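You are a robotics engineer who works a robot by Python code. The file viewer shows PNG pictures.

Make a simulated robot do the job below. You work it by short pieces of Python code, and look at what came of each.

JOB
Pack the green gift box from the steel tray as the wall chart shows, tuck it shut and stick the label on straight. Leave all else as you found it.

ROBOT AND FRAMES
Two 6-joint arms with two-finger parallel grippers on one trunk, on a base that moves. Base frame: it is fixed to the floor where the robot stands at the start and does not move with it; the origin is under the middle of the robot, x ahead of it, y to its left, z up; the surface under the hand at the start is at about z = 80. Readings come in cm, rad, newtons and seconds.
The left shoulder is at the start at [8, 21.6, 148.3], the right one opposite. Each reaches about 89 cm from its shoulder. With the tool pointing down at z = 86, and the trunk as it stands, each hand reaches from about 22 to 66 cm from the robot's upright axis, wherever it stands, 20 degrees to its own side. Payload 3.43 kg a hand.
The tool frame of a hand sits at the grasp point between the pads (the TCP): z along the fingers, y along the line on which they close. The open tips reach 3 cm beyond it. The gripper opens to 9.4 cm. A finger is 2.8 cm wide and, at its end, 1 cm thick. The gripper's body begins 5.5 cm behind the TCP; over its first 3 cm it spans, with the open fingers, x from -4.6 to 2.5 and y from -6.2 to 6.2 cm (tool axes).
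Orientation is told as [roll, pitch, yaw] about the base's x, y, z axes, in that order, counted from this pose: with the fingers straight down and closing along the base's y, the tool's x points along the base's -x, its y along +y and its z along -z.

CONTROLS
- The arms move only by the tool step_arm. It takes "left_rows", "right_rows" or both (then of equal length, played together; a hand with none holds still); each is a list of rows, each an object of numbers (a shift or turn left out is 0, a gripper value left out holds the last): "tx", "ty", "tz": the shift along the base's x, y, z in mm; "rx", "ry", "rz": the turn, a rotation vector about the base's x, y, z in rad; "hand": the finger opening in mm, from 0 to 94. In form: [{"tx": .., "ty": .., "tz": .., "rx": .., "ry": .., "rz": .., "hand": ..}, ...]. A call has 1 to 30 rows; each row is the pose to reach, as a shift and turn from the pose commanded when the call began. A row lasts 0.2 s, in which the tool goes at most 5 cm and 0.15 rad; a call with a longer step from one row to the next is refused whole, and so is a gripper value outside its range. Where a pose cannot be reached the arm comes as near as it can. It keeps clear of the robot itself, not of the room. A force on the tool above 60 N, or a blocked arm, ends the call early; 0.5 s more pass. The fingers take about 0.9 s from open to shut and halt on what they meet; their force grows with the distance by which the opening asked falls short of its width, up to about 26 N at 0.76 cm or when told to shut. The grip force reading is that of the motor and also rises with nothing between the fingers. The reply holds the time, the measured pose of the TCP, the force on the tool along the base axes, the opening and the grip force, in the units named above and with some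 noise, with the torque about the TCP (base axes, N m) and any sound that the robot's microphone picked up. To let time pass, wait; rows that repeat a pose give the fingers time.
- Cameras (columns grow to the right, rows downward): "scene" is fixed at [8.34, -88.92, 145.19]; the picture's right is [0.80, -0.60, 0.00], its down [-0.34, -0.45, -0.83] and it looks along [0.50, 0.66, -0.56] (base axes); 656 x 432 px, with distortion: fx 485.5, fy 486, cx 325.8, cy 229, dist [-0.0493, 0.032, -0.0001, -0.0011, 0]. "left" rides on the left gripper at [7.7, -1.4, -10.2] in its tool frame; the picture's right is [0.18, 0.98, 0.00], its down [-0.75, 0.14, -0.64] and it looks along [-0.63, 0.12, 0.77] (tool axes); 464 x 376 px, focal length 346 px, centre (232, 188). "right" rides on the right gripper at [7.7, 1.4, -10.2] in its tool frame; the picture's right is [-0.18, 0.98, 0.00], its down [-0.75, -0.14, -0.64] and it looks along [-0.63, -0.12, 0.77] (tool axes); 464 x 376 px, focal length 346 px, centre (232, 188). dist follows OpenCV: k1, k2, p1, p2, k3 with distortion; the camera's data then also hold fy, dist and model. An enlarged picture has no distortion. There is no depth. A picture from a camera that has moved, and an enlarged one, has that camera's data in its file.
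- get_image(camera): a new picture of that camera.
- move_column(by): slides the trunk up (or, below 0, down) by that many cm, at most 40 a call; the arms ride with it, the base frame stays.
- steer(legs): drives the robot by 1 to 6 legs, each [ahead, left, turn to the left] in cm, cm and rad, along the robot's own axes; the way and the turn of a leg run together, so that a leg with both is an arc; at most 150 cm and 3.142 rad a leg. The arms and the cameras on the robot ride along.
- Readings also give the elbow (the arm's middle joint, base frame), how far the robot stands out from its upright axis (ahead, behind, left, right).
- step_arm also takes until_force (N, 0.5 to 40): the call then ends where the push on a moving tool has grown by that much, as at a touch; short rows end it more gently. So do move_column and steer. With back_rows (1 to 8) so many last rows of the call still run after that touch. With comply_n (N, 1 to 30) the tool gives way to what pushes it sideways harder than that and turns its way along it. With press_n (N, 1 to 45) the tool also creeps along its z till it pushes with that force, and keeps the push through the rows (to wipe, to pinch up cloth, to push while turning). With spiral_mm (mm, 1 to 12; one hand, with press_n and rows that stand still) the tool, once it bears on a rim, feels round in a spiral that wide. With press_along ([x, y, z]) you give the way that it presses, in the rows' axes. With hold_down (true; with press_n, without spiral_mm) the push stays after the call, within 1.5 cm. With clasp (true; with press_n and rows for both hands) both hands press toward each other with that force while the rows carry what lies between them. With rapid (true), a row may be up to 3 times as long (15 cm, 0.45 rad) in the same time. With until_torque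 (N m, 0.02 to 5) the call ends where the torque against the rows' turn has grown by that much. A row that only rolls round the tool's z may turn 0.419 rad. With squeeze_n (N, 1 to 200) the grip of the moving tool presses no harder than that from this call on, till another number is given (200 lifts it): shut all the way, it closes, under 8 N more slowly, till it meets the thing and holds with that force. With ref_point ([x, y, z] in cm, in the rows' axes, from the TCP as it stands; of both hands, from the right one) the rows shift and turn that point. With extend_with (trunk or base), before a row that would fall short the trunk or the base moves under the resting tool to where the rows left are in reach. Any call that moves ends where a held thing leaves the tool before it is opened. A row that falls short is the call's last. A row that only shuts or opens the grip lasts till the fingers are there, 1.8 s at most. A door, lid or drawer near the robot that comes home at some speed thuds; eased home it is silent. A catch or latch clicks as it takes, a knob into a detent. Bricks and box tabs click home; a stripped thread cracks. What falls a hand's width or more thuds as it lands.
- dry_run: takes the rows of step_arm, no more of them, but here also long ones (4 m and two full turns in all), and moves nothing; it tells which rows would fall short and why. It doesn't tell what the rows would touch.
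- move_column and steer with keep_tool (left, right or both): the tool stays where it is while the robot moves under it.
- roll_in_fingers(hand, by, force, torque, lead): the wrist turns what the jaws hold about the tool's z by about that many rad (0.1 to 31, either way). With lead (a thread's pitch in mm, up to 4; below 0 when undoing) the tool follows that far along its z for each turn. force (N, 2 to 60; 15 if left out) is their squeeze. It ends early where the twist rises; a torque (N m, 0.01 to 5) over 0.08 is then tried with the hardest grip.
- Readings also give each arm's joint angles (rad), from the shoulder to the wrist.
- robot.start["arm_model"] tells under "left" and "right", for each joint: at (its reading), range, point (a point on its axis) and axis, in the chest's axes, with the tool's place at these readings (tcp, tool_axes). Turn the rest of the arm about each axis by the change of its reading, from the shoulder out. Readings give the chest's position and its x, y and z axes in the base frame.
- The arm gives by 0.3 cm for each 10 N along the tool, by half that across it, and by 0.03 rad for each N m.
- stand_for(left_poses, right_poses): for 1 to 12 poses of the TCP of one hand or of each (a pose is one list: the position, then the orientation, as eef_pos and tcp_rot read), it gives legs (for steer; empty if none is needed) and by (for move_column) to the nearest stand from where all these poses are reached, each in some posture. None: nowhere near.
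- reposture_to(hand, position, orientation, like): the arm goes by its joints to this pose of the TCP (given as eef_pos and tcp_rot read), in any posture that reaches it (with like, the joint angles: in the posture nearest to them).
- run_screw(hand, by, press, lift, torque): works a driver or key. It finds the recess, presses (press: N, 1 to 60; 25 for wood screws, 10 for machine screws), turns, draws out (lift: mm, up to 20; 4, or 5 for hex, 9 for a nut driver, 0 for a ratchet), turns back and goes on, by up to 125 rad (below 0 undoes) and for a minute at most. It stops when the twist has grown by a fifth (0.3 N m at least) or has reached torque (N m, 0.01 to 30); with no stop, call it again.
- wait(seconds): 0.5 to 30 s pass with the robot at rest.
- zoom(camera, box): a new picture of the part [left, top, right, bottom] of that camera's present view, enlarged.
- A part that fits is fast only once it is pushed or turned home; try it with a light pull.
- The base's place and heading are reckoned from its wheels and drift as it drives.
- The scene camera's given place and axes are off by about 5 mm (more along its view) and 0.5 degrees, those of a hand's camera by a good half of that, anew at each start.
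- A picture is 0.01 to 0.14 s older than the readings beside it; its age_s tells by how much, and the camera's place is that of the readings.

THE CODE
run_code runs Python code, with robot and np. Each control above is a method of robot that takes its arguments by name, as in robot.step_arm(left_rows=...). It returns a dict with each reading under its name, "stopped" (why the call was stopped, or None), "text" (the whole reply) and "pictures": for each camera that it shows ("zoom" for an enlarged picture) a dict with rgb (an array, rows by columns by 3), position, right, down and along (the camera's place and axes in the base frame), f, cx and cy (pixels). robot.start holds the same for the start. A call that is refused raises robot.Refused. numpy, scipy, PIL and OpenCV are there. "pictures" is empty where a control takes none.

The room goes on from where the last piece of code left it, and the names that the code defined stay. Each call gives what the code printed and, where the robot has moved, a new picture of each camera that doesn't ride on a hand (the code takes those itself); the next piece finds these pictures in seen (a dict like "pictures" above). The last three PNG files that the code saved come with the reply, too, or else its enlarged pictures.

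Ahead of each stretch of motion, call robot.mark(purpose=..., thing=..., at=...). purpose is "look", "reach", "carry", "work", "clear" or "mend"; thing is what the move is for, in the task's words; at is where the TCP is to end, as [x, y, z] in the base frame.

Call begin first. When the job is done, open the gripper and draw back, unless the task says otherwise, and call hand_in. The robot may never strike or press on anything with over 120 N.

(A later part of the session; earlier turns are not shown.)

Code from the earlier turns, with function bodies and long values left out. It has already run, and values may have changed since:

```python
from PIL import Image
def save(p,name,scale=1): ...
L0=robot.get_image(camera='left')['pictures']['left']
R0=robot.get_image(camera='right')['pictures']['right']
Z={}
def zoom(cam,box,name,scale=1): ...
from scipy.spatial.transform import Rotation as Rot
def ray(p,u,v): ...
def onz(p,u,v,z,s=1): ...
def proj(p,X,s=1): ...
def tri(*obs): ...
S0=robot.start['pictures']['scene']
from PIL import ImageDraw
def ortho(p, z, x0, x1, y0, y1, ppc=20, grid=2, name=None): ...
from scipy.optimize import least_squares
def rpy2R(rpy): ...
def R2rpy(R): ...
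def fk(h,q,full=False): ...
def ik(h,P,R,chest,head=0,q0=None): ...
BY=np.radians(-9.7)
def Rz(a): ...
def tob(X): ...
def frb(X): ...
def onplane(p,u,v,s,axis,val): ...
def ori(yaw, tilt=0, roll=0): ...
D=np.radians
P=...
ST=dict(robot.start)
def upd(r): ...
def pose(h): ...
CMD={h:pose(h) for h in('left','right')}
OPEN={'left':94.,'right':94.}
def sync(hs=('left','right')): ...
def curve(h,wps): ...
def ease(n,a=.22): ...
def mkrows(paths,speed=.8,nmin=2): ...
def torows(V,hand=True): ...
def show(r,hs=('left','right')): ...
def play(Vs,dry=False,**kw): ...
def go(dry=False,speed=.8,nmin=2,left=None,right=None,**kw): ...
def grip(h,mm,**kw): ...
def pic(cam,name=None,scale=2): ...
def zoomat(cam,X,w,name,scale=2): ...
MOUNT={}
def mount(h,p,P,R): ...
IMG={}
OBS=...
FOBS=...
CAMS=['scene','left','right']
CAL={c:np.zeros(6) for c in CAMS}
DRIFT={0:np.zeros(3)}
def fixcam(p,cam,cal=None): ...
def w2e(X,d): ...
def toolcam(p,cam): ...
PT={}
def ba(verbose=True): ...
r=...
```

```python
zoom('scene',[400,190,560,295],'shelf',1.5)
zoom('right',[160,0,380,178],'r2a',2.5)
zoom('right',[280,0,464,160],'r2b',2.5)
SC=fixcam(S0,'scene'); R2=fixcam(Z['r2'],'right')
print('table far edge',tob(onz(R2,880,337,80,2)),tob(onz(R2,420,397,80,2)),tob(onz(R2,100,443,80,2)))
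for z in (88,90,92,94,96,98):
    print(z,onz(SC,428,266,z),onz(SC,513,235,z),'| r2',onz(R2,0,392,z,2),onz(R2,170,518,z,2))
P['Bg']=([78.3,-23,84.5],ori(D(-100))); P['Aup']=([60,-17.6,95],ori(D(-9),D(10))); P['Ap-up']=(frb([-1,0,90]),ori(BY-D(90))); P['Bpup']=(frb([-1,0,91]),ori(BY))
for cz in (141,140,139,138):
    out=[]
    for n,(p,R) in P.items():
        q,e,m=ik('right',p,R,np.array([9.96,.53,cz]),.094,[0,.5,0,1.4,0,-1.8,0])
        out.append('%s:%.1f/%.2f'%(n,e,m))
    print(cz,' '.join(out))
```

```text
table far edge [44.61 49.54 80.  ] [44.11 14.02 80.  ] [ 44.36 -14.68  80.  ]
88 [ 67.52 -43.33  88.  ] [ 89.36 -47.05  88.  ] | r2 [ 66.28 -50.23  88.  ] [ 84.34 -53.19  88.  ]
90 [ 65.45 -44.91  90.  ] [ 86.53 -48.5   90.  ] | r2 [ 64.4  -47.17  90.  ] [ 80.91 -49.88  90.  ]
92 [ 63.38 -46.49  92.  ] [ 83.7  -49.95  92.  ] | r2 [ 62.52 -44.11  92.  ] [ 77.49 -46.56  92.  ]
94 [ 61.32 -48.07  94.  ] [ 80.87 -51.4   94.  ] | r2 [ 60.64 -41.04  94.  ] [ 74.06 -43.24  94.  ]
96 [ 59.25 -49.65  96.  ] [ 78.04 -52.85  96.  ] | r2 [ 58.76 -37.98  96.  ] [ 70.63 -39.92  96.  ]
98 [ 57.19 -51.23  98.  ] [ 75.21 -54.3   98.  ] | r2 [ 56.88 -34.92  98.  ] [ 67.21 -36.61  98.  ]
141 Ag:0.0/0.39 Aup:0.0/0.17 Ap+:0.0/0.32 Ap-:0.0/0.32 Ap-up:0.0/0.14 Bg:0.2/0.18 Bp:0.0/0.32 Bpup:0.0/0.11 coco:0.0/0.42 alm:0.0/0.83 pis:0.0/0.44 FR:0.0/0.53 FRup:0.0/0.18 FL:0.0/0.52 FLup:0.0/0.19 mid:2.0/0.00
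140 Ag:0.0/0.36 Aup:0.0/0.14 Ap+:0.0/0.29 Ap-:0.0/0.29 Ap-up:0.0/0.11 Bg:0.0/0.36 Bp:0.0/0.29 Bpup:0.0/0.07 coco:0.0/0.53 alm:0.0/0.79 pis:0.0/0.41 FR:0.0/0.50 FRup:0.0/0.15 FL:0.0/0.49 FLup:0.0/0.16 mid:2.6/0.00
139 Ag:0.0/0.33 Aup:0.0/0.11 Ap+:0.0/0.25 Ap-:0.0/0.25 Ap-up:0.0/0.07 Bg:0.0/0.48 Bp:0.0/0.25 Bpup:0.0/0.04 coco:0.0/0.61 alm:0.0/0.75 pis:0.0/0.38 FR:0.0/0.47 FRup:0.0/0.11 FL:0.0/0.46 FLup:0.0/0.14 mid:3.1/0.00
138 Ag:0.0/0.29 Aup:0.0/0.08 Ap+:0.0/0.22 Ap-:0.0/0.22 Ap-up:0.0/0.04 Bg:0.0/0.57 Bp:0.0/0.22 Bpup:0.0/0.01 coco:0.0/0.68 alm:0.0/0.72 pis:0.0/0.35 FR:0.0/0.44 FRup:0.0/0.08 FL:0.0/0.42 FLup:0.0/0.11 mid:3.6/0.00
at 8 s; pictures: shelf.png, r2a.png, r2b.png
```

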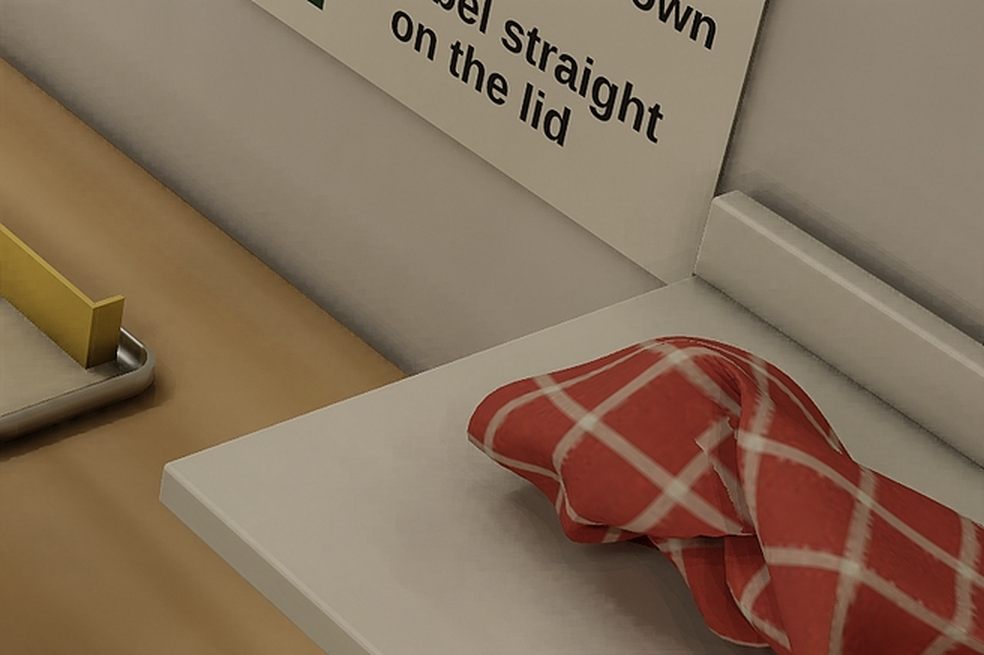

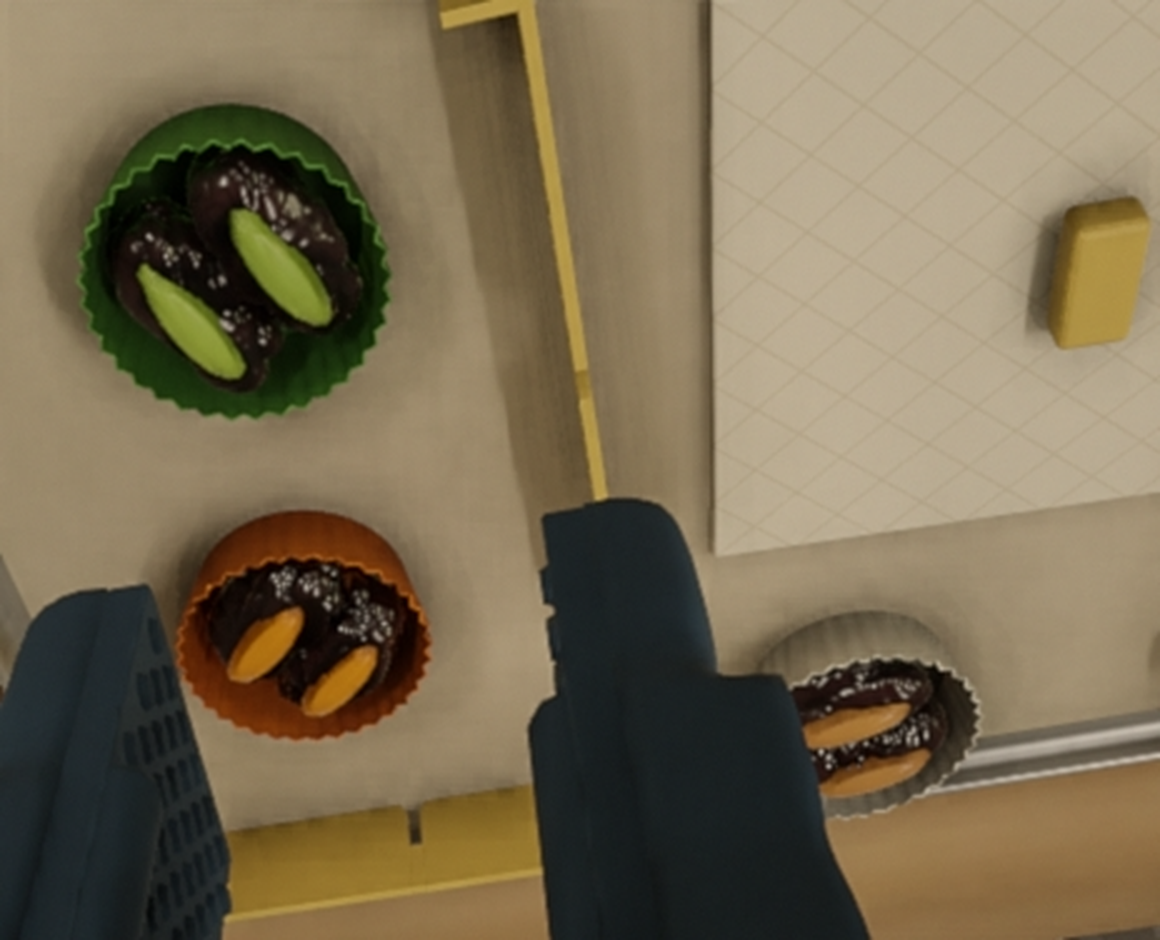

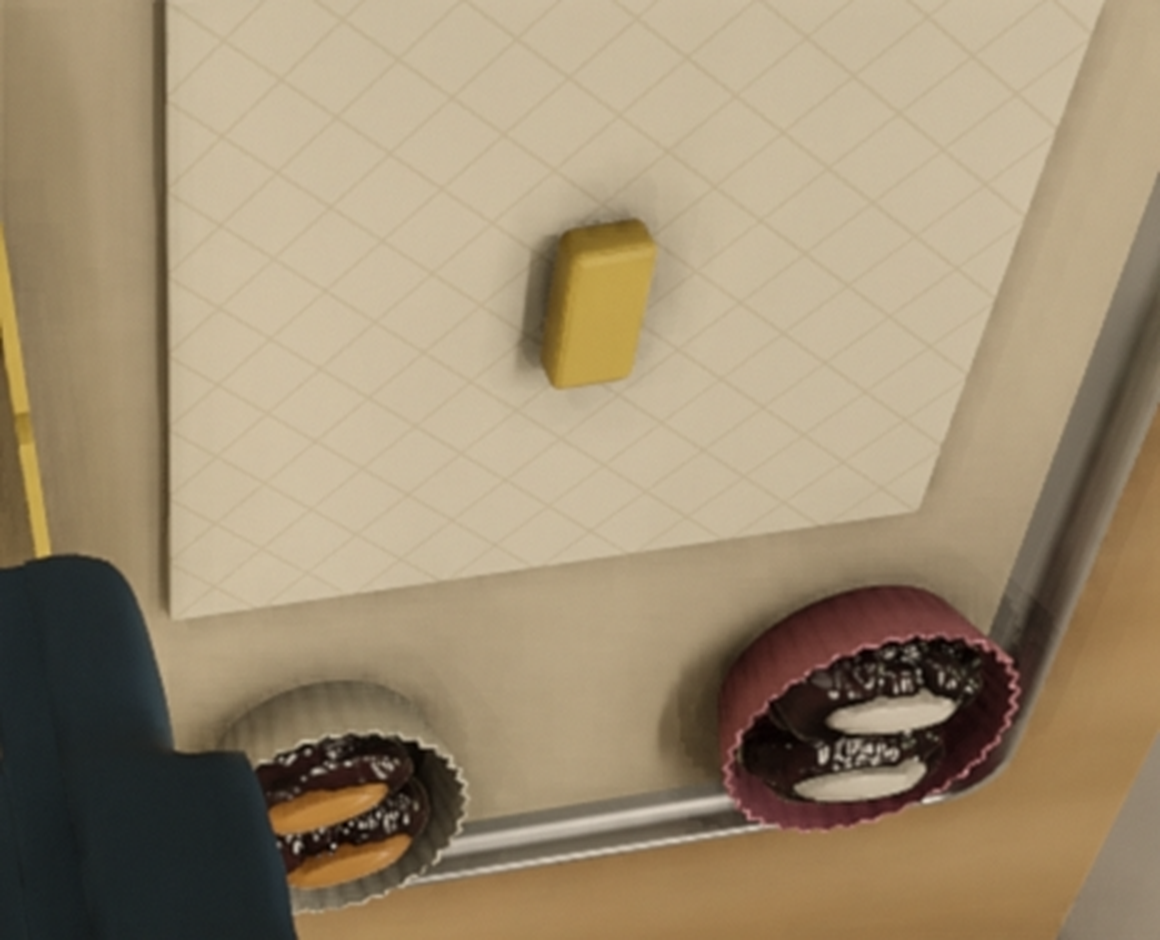

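```python
zoom('left',[100,90,270,228],'l2a',2.5)
r=upd(robot.move_column(by=-8)); sync(); show(r)
pic('right','r3',2.5)
zoom('left',[100,130,270,268],'l3a',2.5)
```

```text
t 9.4 stopped: None
  left pos [50.58 18.38 95.02] rpy [ -0.1 -20.5 -44.5] err [0. 0. 0.] F [-0.1, 0.4, -0.2] T [0.0, -0.01, 0.03] open 9.4 grip 0.1
  right pos [ 53.91 -17.66  95.52] rpy [  0.  -15.1  -9.6] err [0. 0. 0.] F [-0.2, 0.2, -0.5] T [0.0, 0.01, -0.01] open 2.99 grip 0.0
  chest [9.96, 0.49, 140.2] {'stops so far': 1}
at 9 s; pictures: scene, l2a.png, r3.png, l3a.png
```

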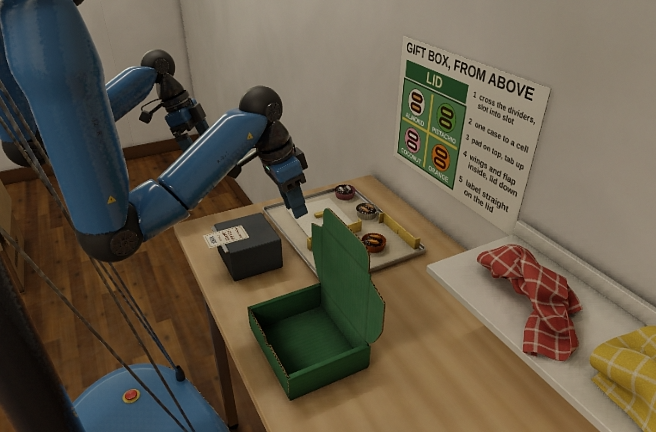

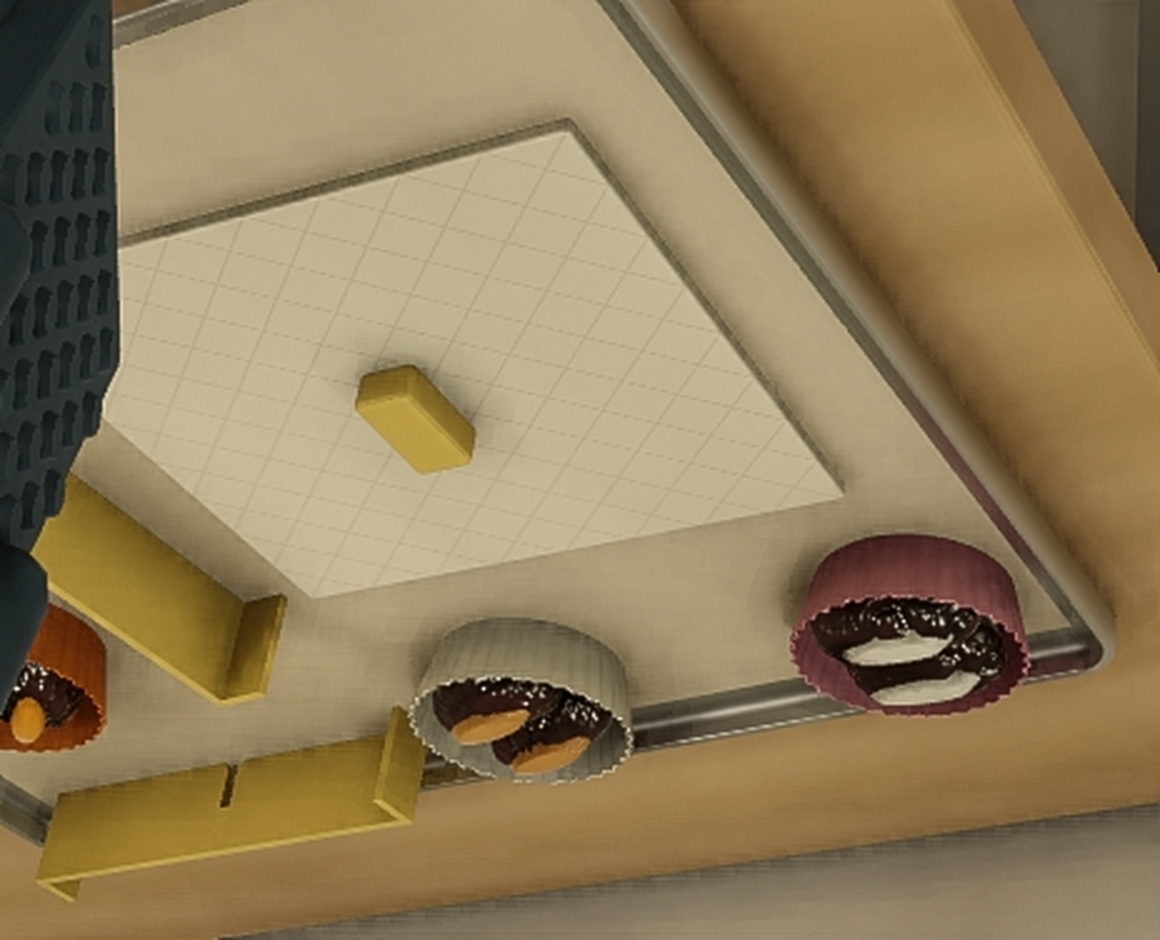

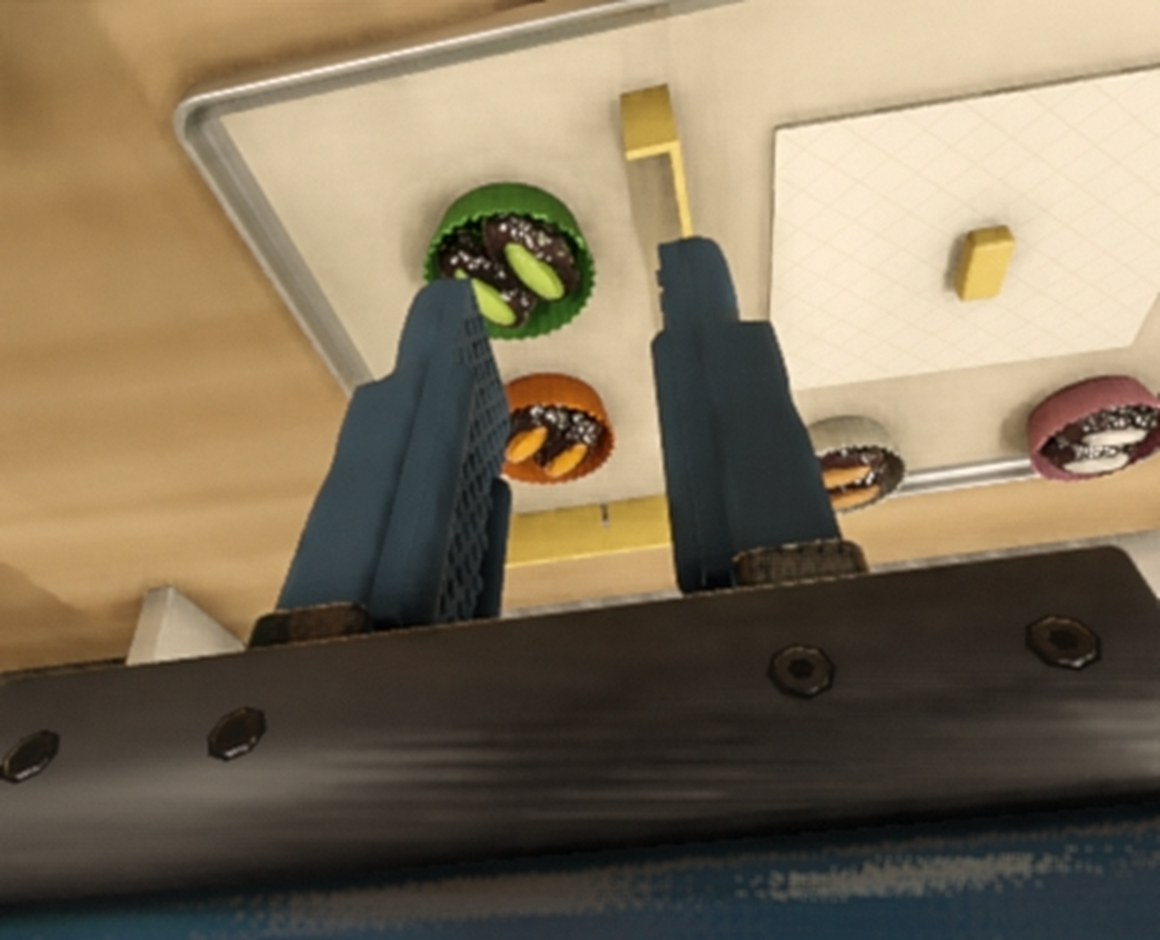

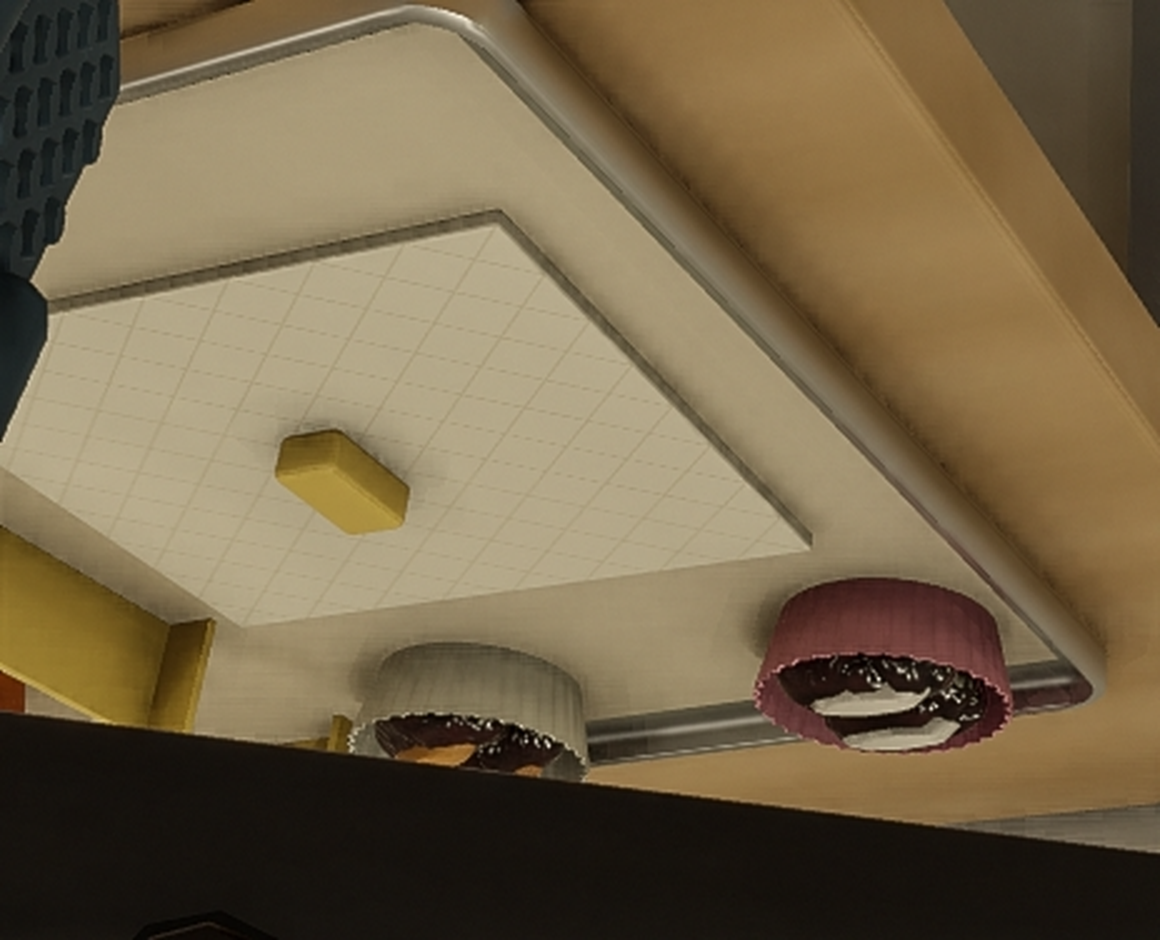

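```python
for n,c,s in [('r2a','right',2.5),('r2b','right',2.5),('r3','right',2.5),('l2a','left',2.5),('l3a','left',2.5)]: IMG[n]=(c,1,s)
def add(d):
    for k,v in d.items(): OBS.setdefault(k,[]).extend(v)
add({'padFR':[('r2a',716,555),('r2b',171,619),('l2a',315,598),('l3a',243,627)],
'padFL':[('r2b',918,510),('l2a',843,497),('l3a',811,548),('r3',1132,344)],
'padNL':[('l2a',568,131),('l3a',498,224)],
'padNR':[('r3',777,128)],
'A_nl_top':[('r3',679,141)],'A_nl_bot':[('r3',667,84)],'A_nfoot_top':[('r3',625,153),('r2a',441,11)],
'A_ffoot_bot':[('l2a',281,595),('l3a',210,619)],'A_fr_top':[('l2a',221,704)],
'B_fl_top':[('l2a',412,823)],'B_nr_top':[('l2a',37,881)],'B_nr_bot':[('l2a',58,795)]})
ba()
def W(n,e=1): return w2e(PT[n],DRIFT[e])
def cam(n): return fixcam(Z[n],IMG[n][0])
a0=W('A_nl_top'); a1=W('A_fr_top'); print(a0,a1,np.linalg.norm(a1-a0),np.degrees(np.arctan2(*(a1-a0)[[1,0]])))
for uv in [(528,20),(580,371),(599,495)]: print(onz(cam('r2a'),*uv,83.14,2.5))
# finger profile in the tool frame
q=fixcam(toolcam(Z['rF'],'right'),'right')
for uv in [(700,92),(752,78),(825,90),(872,250),(940,253),(985,415),(1086,708),(688,300),(745,815)]:
    o,d=ray(q,(uv[0]+.5)/2.5-.5,(uv[1]+.5)/2.5-.5); print(uv,o+d*(1.35-o[0])/d[0])
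```

```text
scene [-0.18 -0.16  0.37] [0.09 0.23 0.02]
left [ 0.07 -0.13  0.29] [-0.12 -0.01 -0.08]
right [0.28 0.1  0.06] [ 0.03 -0.54  0.01]
finger [1.28 0.06 2.97] drift {0: (array([0., 0.]), np.float64(0.0)), 1: (array([-0.25, -0.  ]), np.float64(0.08))} rms 0.0362222941143262
bad [('padFR', 'l3a', array([ 0.04, -0.15])), ('padFL', 'r2b', array([-0.01, -0.1 ])), ('padFL', 'l3a', array([ 0.01, -0.11])), ('padNL', 'lz2', array([ 0.09, -0.01])), ('padNL', 'l3a', array([ 0.01, -0.13])), ('A_nfoot_top', 'r2a', array([-0.09, -0.02])), ('A_ffoot_bot', 'l3a', array([ 0.  , -0.12])), ('BLtop', 'rF', array([-0.02, -0.13]))]
padNR [ 61.02 -13.52  80.75]
padFR [ 72.87 -15.92  80.86]
padFL [75.64 -2.18 80.82]
padNL [63.83  0.24 80.77]
A_nl_top [ 58.54 -16.14  83.28]
A_nl_bot [ 58.58 -16.18  80.49]
A_nfoot_top [ 58.39 -17.56  83.24]
A_ffoot_bot [ 72.68 -16.95  80.57]
A_fr_top [ 72.72 -18.32  83.26]
B_fl_top [ 79.55 -18.67  83.28]
B_nr_top [ 77.25 -31.21  83.3 ]
B_nr_bot [ 77.21 -31.24  80.58]
labNL [38.35 -7.41 87.5 ]
barL [41.19 -5.45 87.46]
barR [ 39.37 -15.24  87.47]
FRbot [ 33.12 -47.22  80.18]
FRtop [ 33.08 -47.14  85.26]
FLtop [ 36.07 -29.58  85.33]
BRtop [ 47.34 -49.69  85.25]
BLtop [ 50.24 -32.04  85.33]
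[ 58.32 -16.07  83.28] [ 72.49 -18.23  83.26] 14.341035502362814 -8.652495234244956
[ 58.88 -16.23  83.14]
[ 65.28 -17.14  83.14]
[ 68.16 -17.54  83.14]
(700, 92) [1.35 1.58 2.8 ]
(752, 78) [1.35 1.99 2.88]
(825, 90) [1.35 2.5  2.47]
(872, 250) [1.35 2.53 0.12]
(940, 253) [ 1.35  2.94 -0.05]
(985, 415) [ 1.35  2.9  -1.82]
(1086, 708) [ 1.35  2.94 -4.16]
(688, 300) [ 1.35  1.32 -0.12]
(745, 815) [ 1.35  1.32 -4.55]
at 9 s; pictures: none, as the robot has not moved
```

```python
robot.mark(purpose='reach',thing='first divider (slot up)',at=[65.4,-17.15,84.5])
RA=ori(D(-8))
go(right=[([63.5,-17.2,91.5],ori(D(-8),D(3)),22),([65.4,-17.15,87.3],RA,20)],speed=.6)
def rp(name,box=None,s=2.5,h='right',ep=None):
    p=pic(h,name,s) if box is None else zoom(h,box,name,s)
    IMG[name]=(h,EP if ep is None else ep,s); return fixcam(p,h)
EP=1
c=rp('r4',[120,0,400,227])
def draw(name,pts,out=None,col=(255,0,0),line=False):
    c=cam(name); s=IMG[name][2]; im=Image.open(name+'.png').convert('RGB'); d=ImageDraw.Draw(im)
    uv=proj(c,np.array(pts,float),s)
    for u,v in uv: d.line([u-5,v,u+5,v],fill=col); d.line([u,v-5,u,v+5],fill=col)
    if line: d.line([tuple(x) for x in uv],fill=col)
    im.save((out or name)+'.png')
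draw('r4',[[65.4+t*np.cos(D(-8)),-17.15+t*np.sin(D(-8)),83.2] for t in (-7,-3.5,0,3.5,7)])
```

```text
t 11.2 stopped: None
  right pos [ 65.28 -17.1   87.26] rpy [-0.1  0.2 -8. ] err [-0.12  0.05 -0.04] F [0.5, -0.1, 0.0] T [0.01, 0.02, 0.0] open 2.05 grip 0.1
  chest [9.92, 0.5, 140.2] {"right joints allow a turn about the tool's z of": [2.793, -3.142], 'stops so far': 1}
at 11 s; pictures: scene, r4.png
```

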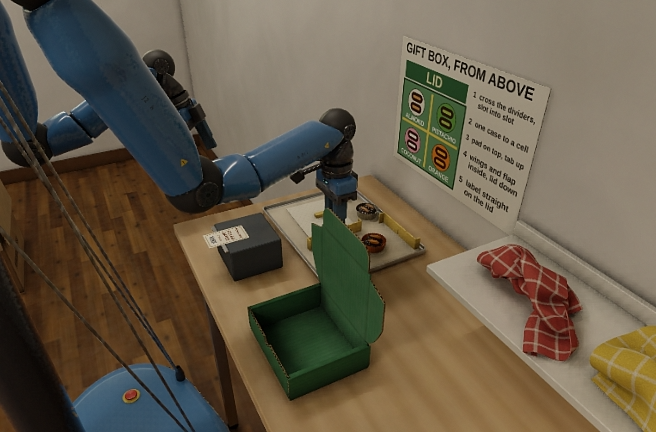

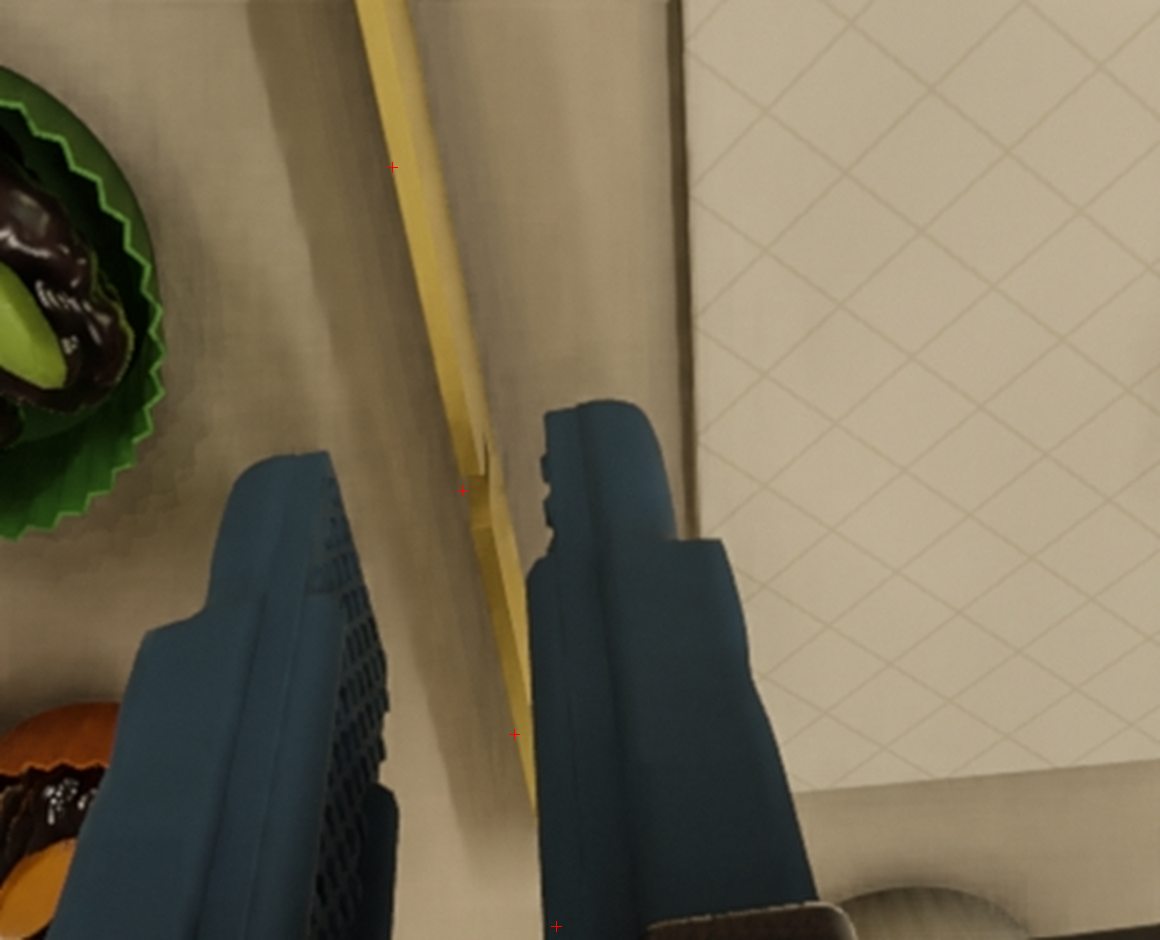

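```python
sl=onz(c,478,497,83.2,2.5); print(sl,onz(c,372,2,83.2,2.5),onz(c,528,745,83.2,2.5))
go(right=[([sl[0],sl[1],84.5],RA,20)],speed=.4,nmin=3)
grip('right',0,squeeze_n=18)
c=rp('r5',[120,0,400,227])
print(zoomat('scene',[65,-17,84],109,'s5')['f'])
```

```text
[ 65.53 -17.01  83.2 ] [ 60.54 -16.34  83.2 ] [ 69.07 -17.53  83.2 ]
t 12.2 stopped: None
  right pos [ 65.53 -17.08  84.47] rpy [-0.1  0.2 -8. ] err [-0.   -0.07 -0.03] F [0.2, 0.1, -0.2] T [-0.03, 0.01, 0.0] open 2.05 grip 0.1
  chest [9.97, 0.49, 140.2] {"right joints allow a turn about the tool's z of": [2.793, -3.142], 'stops so far': 1}
t 13.3 stopped: None
  right pos [ 65.52 -17.13  84.48] rpy [-0.1  0.2 -8.1] err [-0.01 -0.12 -0.02] F [0.6, 0.0, 0.6] T [0.0, -0.01, -0.02] open 0.2 grip 25.5
  chest [9.94, 0.49, 140.2] {'left_mean force': [0.26, 0.15, -0.08], 'right_mean force': [-0.35, -0.09, 0.4], "right joints allow a turn about the tool's z of": [2.793, -3.142], 'stops so far': 1}
2918.6
at 13 s; pictures: scene, r5.png, s5.png
```

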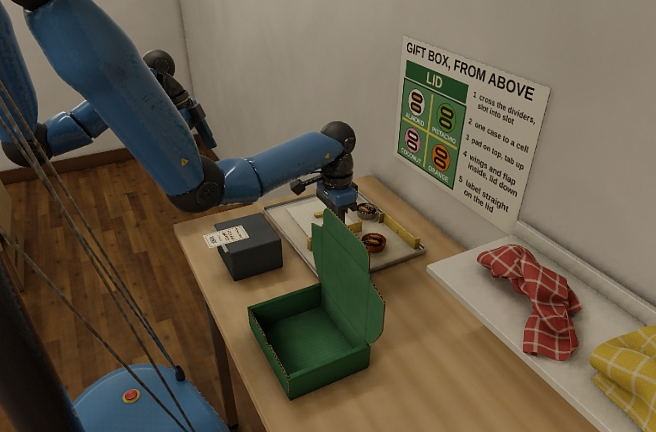

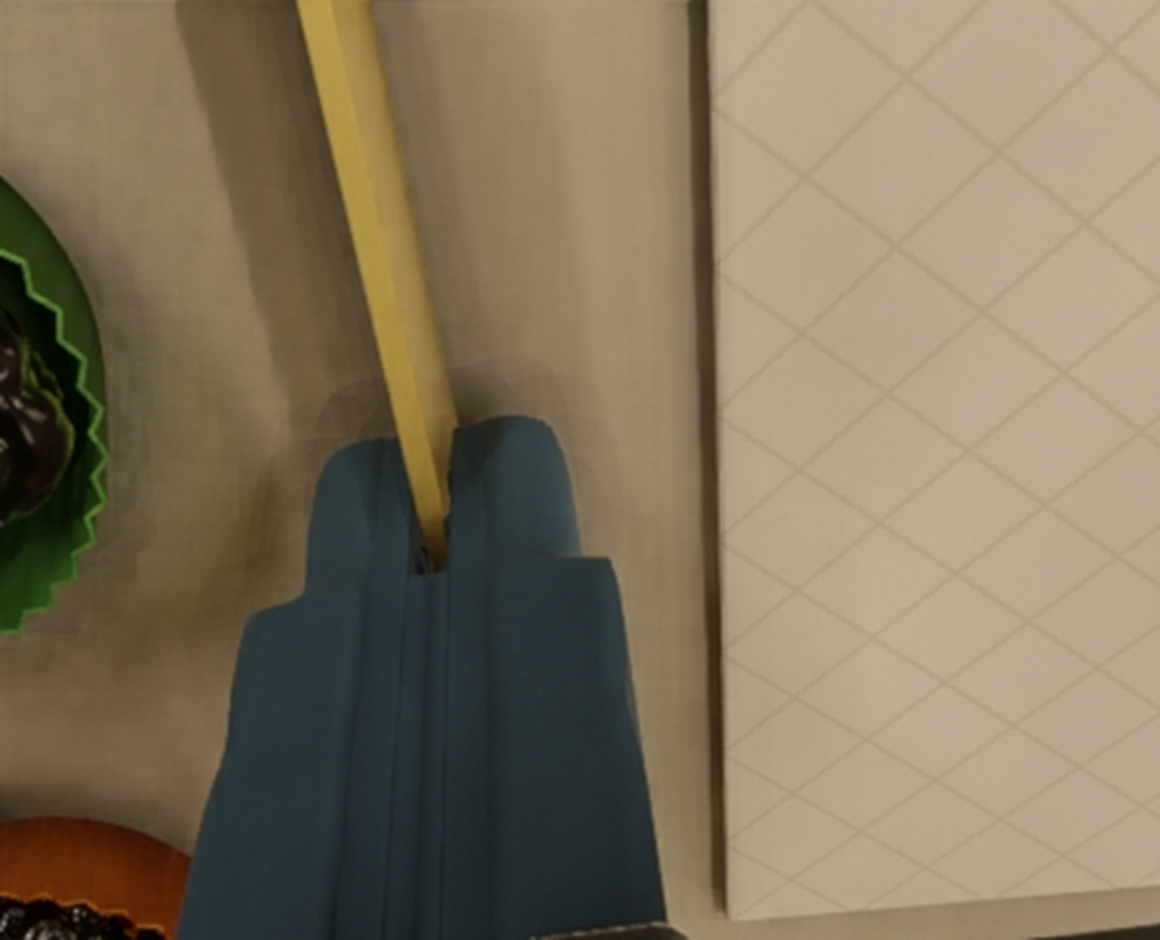

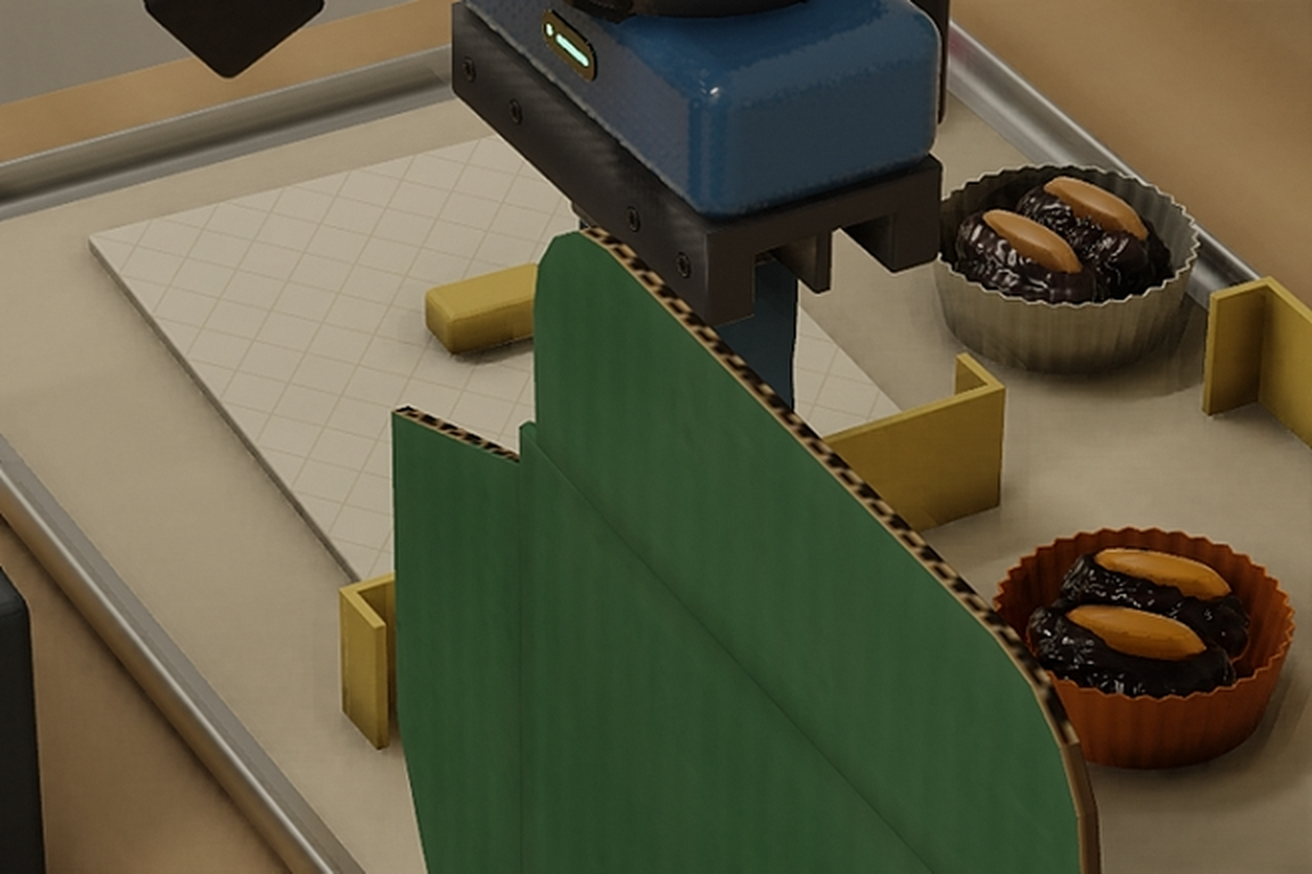

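```python
BC=w2e([41.70,-39.55,0],DRIFT[1]); BY=D(-9.7)+DRIFT[1][2]; print(BC,np.degrees(BY))
def boxpts(lo,hi,st=1.0):
    g=[np.linspace(a,b,max(2,int(np.ceil((b-a)/st))+1)) for a,b in zip(lo,hi)]
    X=np.stack(np.meshgrid(*g,indexing='ij'),-1).reshape(-1,3)
    return X[np.any((X==lo)|(X==hi),axis=1)]
def handpts(h,op):
    o=op/20; sg=1 if h=='right' else -1
    return {'finger':np.vstack([boxpts([-1.4,s*o if s>0 else -o-1,0],[1.4,o+1 if s>0 else -o,3],.7) for s in(1,-1)]+[boxpts([-1.5,o if s>0 else -o-1.45,-5.5],[1.5,o+1.45 if s>0 else -o,0],.7) for s in(1,-1)]),
     'body':np.vstack([boxpts([-4.6,-max(5.6,o+1.5),-12],[2.5,max(5.6,o+1.5),-5.5]),boxpts([-4.3,-4.3,-24],[4.3,4.3,-12],1.5)]),
     'cam':boxpts([6.2,sg*1.4-2.2,-14],[11.2,sg*1.4+2.2,-8.5])}
OB={'lid':([7.1,-8,80],[7.6,8,102.6]),'wings':([6.6,-12.6,85.3],[7.6,12.6,98.5]),'wallL':([-7.2,8.2,80],[7.5,9.15,85.3]),'wallR':([-7.2,-9.15,80],[7.5,-8.2,85.3]),'wallF':([-7.2,-9,80],[-6.8,9,85.3]),
 'disp':([-8.4,22.3,80],[5.6,34.8,87.6]),'shelf':([23,-80,88],[48,-1.5,91]),'wall':([46,-80,0],[60,80,200])}
def clear(h,V,held=None,ob=None):
    p0,R0=CMD[h]; W_=np.vstack([np.r_[0,0,0,0,0,0,OPEN[h]],V]); res={}
    for i in range(len(W_)-1):
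      for t in(.5,1):
        v=W_[i]*(1-t)+W_[i+1]*t; R=Rot.from_rotvec(v[3:6]).as_matrix()@R0; P_=p0+v[:3]
        parts=handpts(h,v[6] if held is None else max(v[6],held[1]))
        if held is not None: parts['held']=held[0]
        for pn,X in parts.items():
            Xb=(X@R.T+P_-BC)@Rz(BY)
            for on,(lo,hi) in (ob or OB).items():
                d=np.linalg.norm(np.maximum(0,np.maximum(lo-Xb,Xb-hi)),axis=1).min()
                if d<res.get((pn,on),(99,))[0]: res[(pn,on)]=(round(d,2),i)
    print({k:(float(v[0]),v[1]) for k,v in res.items() if v[0]<3})
def check(h,wps,held=None,speed=.8,ob=None):
    Vs=mkrows({h:wps},speed); clear(h,Vs[h],held,ob); play(Vs,dry=True); return Vs
heldA=(boxpts([-7.2,-1.45,1.3],[7.2,1.45,4.05],.7),2)
RAp=ori(BY-D(90))
wp=[([65.2,-17.1,88.5],RA),([60,-17.3,93.3],ori(D(-10),D(3))),([49,-18.5,93.6],ori(D(-25),D(3))),([42,-26,93],ori(D(-65),D(1))),(frb([-1.2,3,91.5]),ori(BY-D(88))),(frb([0.2,0,90]),RAp)]
Vs=check('right',wp,heldA)
```

```text
[ 41.5 -39.5   0. ] -9.624883308582158
{('finger', 'disp'): (2.91, 6), ('body', 'lid'): (1.3, 19), ('body', 'wings'): (0.8, 19), ('cam', 'wings'): (2.8, 19), ('held', 'wings'): (1.26, 10), ('held', 'wallL'): (1.06, 19), ('held', 'wallR'): (1.19, 19), ('held', 'disp'): (1.4, 4)}
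20 rows: right hand would fall short: row 16, 17, 18, 19 (row 16: the arm would meet the robot's body; short by 1.6 cm and 0.087 rad; another posture of the arm reaches the last pose; with extend_with the robot looks for a place from which the rows are in reach)
at 13 s; pictures: scene
```

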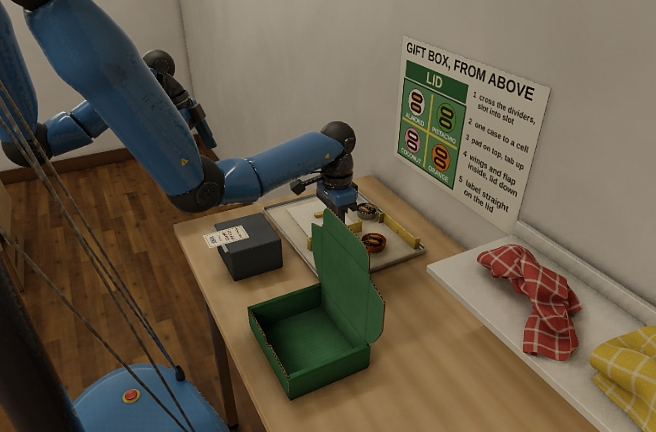

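```python
def dry1(h,p,R,via=()):
    p0,R0=CMD[h]; rows=[]
    for pp,RR in list(via)+[(p,R)]:
        rows.append(np.r_[np.array(pp)-p0,Rot.from_matrix(RR@R0.T).as_rotvec(),0])
    return robot.dry_run(**{h+'_rows':torows(rows,False)})['text']
ch=np.array(ST['chest position']); hd=ST['robot x, y, heading'][2]
def elb(h,p,R,ch=ch,hd=hd,q0=[0,.2,0,1.6,0,-1.8,0]):
    q,e,m=ik(h,p,R,ch,hd,q0); return q,round(e,2),fk(h,q,True)[2][3]
for n,p,R in [('A hover',frb([.2,0,90]),RAp),('A hover b',frb([-1.2,3,91.5]),RAp),('A down',frb([.5,0,84.5]),RAp),('A down+',frb([.5,0,84.5]),ori(BY+D(90))),('B down',frb([-1.8,0,84.5]),ori(BY)),('B up',frb([-1.8,0,90]),ori(BY)),
  ('FR',frb([-3.2,-4,85]),ori(BY)),('FR15',frb([-3.8,-4,85]),ori(BY,D(15))),('FL',frb([-3.2,4,85]),ori(BY)),('FL15',frb([-3.8,4,85]),ori(BY,D(15))),('BR15',frb([3.2,-4,85]),ori(BY,D(15))),('BL15',frb([3.2,4,85]),ori(BY,D(15))),('mid',[42,-26,93],ori(D(-65)))]:
    print(n,elb('right',p,R),dry1('right',p,R)[:230])
```

```text
A hover (array([ 0.82, -0.16,  0.  ,  2.06, -0.  , -1.9 ,  1.01]), np.float64(0.0), array([  6.51, -19.98, -36.34])) every row is in reach
A hover b (array([ 0.75, -0.23,  0.  ,  2.16, -0.  , -1.94,  1.08]), np.float64(0.0), array([  4.64, -18.44, -36.12])) every row is in reach
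A down (array([ 0.81, -0.17,  0.  ,  1.89, -0.  , -1.72,  1.02]), np.float64(0.0), array([  6.21, -19.68, -36.32])) every row is in reach
A down+ (array([ 0.81, -0.17,  0.  ,  1.89, -0.  , -1.72, -2.12]), np.float64(0.0), array([  6.22, -19.68, -36.32])) every row is in reach
B down (array([ 0.86, -0.23,  0.  ,  1.94, -0.  , -1.72, -0.6 ]), np.float64(0.0), array([  5.03, -18.14, -36.13])) every row is in reach
B up (array([ 0.86, -0.21,  0.  ,  2.1 , -0.  , -1.89, -0.6 ]), np.float64(0.0), array([  5.46, -18.63, -36.2 ])) every row is in reach
FR (array([ 1.  , -0.19,  0.  ,  1.92, -0.  , -1.74, -0.74]), np.float64(0.0), array([  6.3 , -18.93, -36.27])) every row is in reach
FR15 (array([ 1.16, -0.3 ,  0.  ,  2.  ,  0.2 , -1.53, -0.89]), np.float64(0.0), array([  5.12, -14.95, -35.69])) right hand would fall short: row 1 (row 1: the arm would meet the robot's body; short by 11.6 cm and 0.087 rad; no clear posture reaches the last pose from here; it does with the base 7.1 cm ahead and 7.1 to the left; it does with
FL (array([ 0.75, -0.32,  0.  ,  2.03,  0.  , -1.71, -0.49]), np.float64(0.0), array([  2.3 , -16.23, -35.57])) right hand would fall short: row 1 (row 1: the arm would meet the robot's body; short by 3.8 cm and 0.0 rad; no clear posture reaches the last pose from here; it does with the base 0.0 cm ahead and 10.0 to the left; it does with t
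FL15 (array([ 0.9 , -0.46,  0.  ,  2.11,  0.16, -1.44, -0.64]), np.float64(0.0), array([  0.03, -11.55, -34.1 ])) right hand would fall short: row 1 (row 1: the arm would meet the robot's body; short by 8.9 cm and 0.07 rad; no clear posture reaches the last pose from here; it does with the base 0.0 cm ahead and 10.0 to the left; it does with 
BR15 (array([ 0.98, -0.17,  0.  ,  1.88,  0.17, -1.52, -0.71]), np.float64(0.0), array([  6.68, -19.63, -36.33])) every row is in reach
BL15 (array([ 0.73, -0.29,  0.  ,  1.99,  0.12, -1.46, -0.47]), np.float64(0.0), array([  2.91, -16.99, -35.76])) right hand would fall short: row 1 (row 1: the arm would meet the robot's body; short by 2.2 cm and 0.017 rad; the last pose is in reach with the trunk moved by -10.0 cm; with extend_with the robot looks for a place from which the
mid (array([ 0.35, -0.32,  0.  ,  2.29,  0.  , -1.97,  0.88]), np.float64(0.0), array([  0.57, -18.85, -35.55])) every row is in reach
at 13 s; pictures: scene
```

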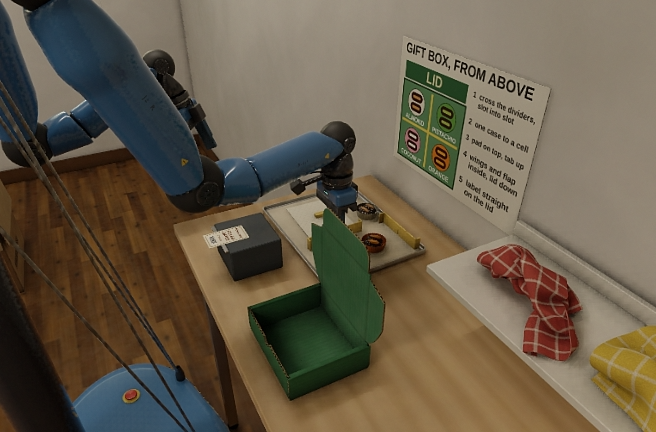

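```python
wp=[([65.2,-17.1,88.5],RA),([61,-17.0,93.2],ori(D(-14),D(2))),([52,-17,93.4],ori(D(-55),D(1))),(frb([0.8,17.5,92.8]),ori(D(-92))),(frb([-0.2,8,91.5]),RAp),(frb([0.1,0,90]),RAp)]
Vs=check('right',wp,heldA)
```

```text
{('finger', 'disp'): (2.51, 13), ('body', 'lid'): (1.39, 16), ('body', 'wings'): (0.12, 15), ('cam', 'wings'): (2.9, 20), ('held', 'wings'): (1.46, 13), ('held', 'wallL'): (0.87, 20), ('held', 'wallR'): (1.19, 20), ('held', 'disp'): (0.94, 15)}
21 rows: every row is in reach
at 13 s; pictures: scene
```

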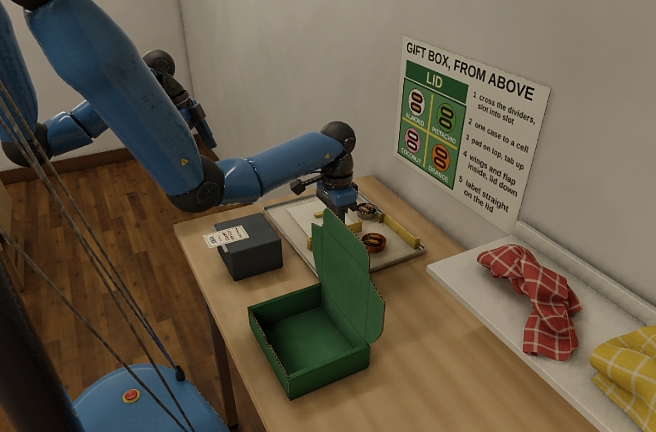

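```python
wp=[([65.2,-17.1,88.5],RA),([61,-17.0,93.4],ori(D(-14),D(2))),([51.5,-16.5,93.6],ori(D(-60),D(2))),(frb([-0.8,18.5,93.4]),ori(D(-97),D(1))),(frb([-0.7,9,92]),RAp),(frb([0.1,0,90]),RAp)]
Vs=mkrows({'right':wp},.8); clear('right',Vs['right'],heldA); r=play(Vs,dry=True)
if 'every row' in r['text']:
    robot.mark(purpose='carry',thing='first divider into the gift box',at=list(frb([0.5,0,84.5])))
    play(Vs)
    c=rp('r6'); p=zoom('scene',[240,265,380,402],'s6',2)
```

```text
{('finger', 'disp'): (2.87, 15), ('body', 'lid'): (1.4, 23), ('body', 'wings'): (0.9, 23), ('cam', 'wings'): (2.9, 23), ('held', 'wallL'): (0.92, 23), ('held', 'wallR'): (1.19, 23), ('held', 'disp'): (1.38, 17)}
24 rows: every row is in reach
t 18.6 stopped: None
  right pos [ 41.57 -39.62  90.13] rpy [ -0.2  -0.2 -99.6] err [-0.03 -0.11  0.13] F [-0.6, 0.6, -0.5] T [-0.04, -0.01, 0.0] open 0.19 grip 16.0
  chest [9.94, 0.48, 140.2] {"right joints allow a turn about the tool's z of": [1.92, -4.014], 'stops so far': 1}
at 19 s; pictures: scene, r6.png, s6.png
```

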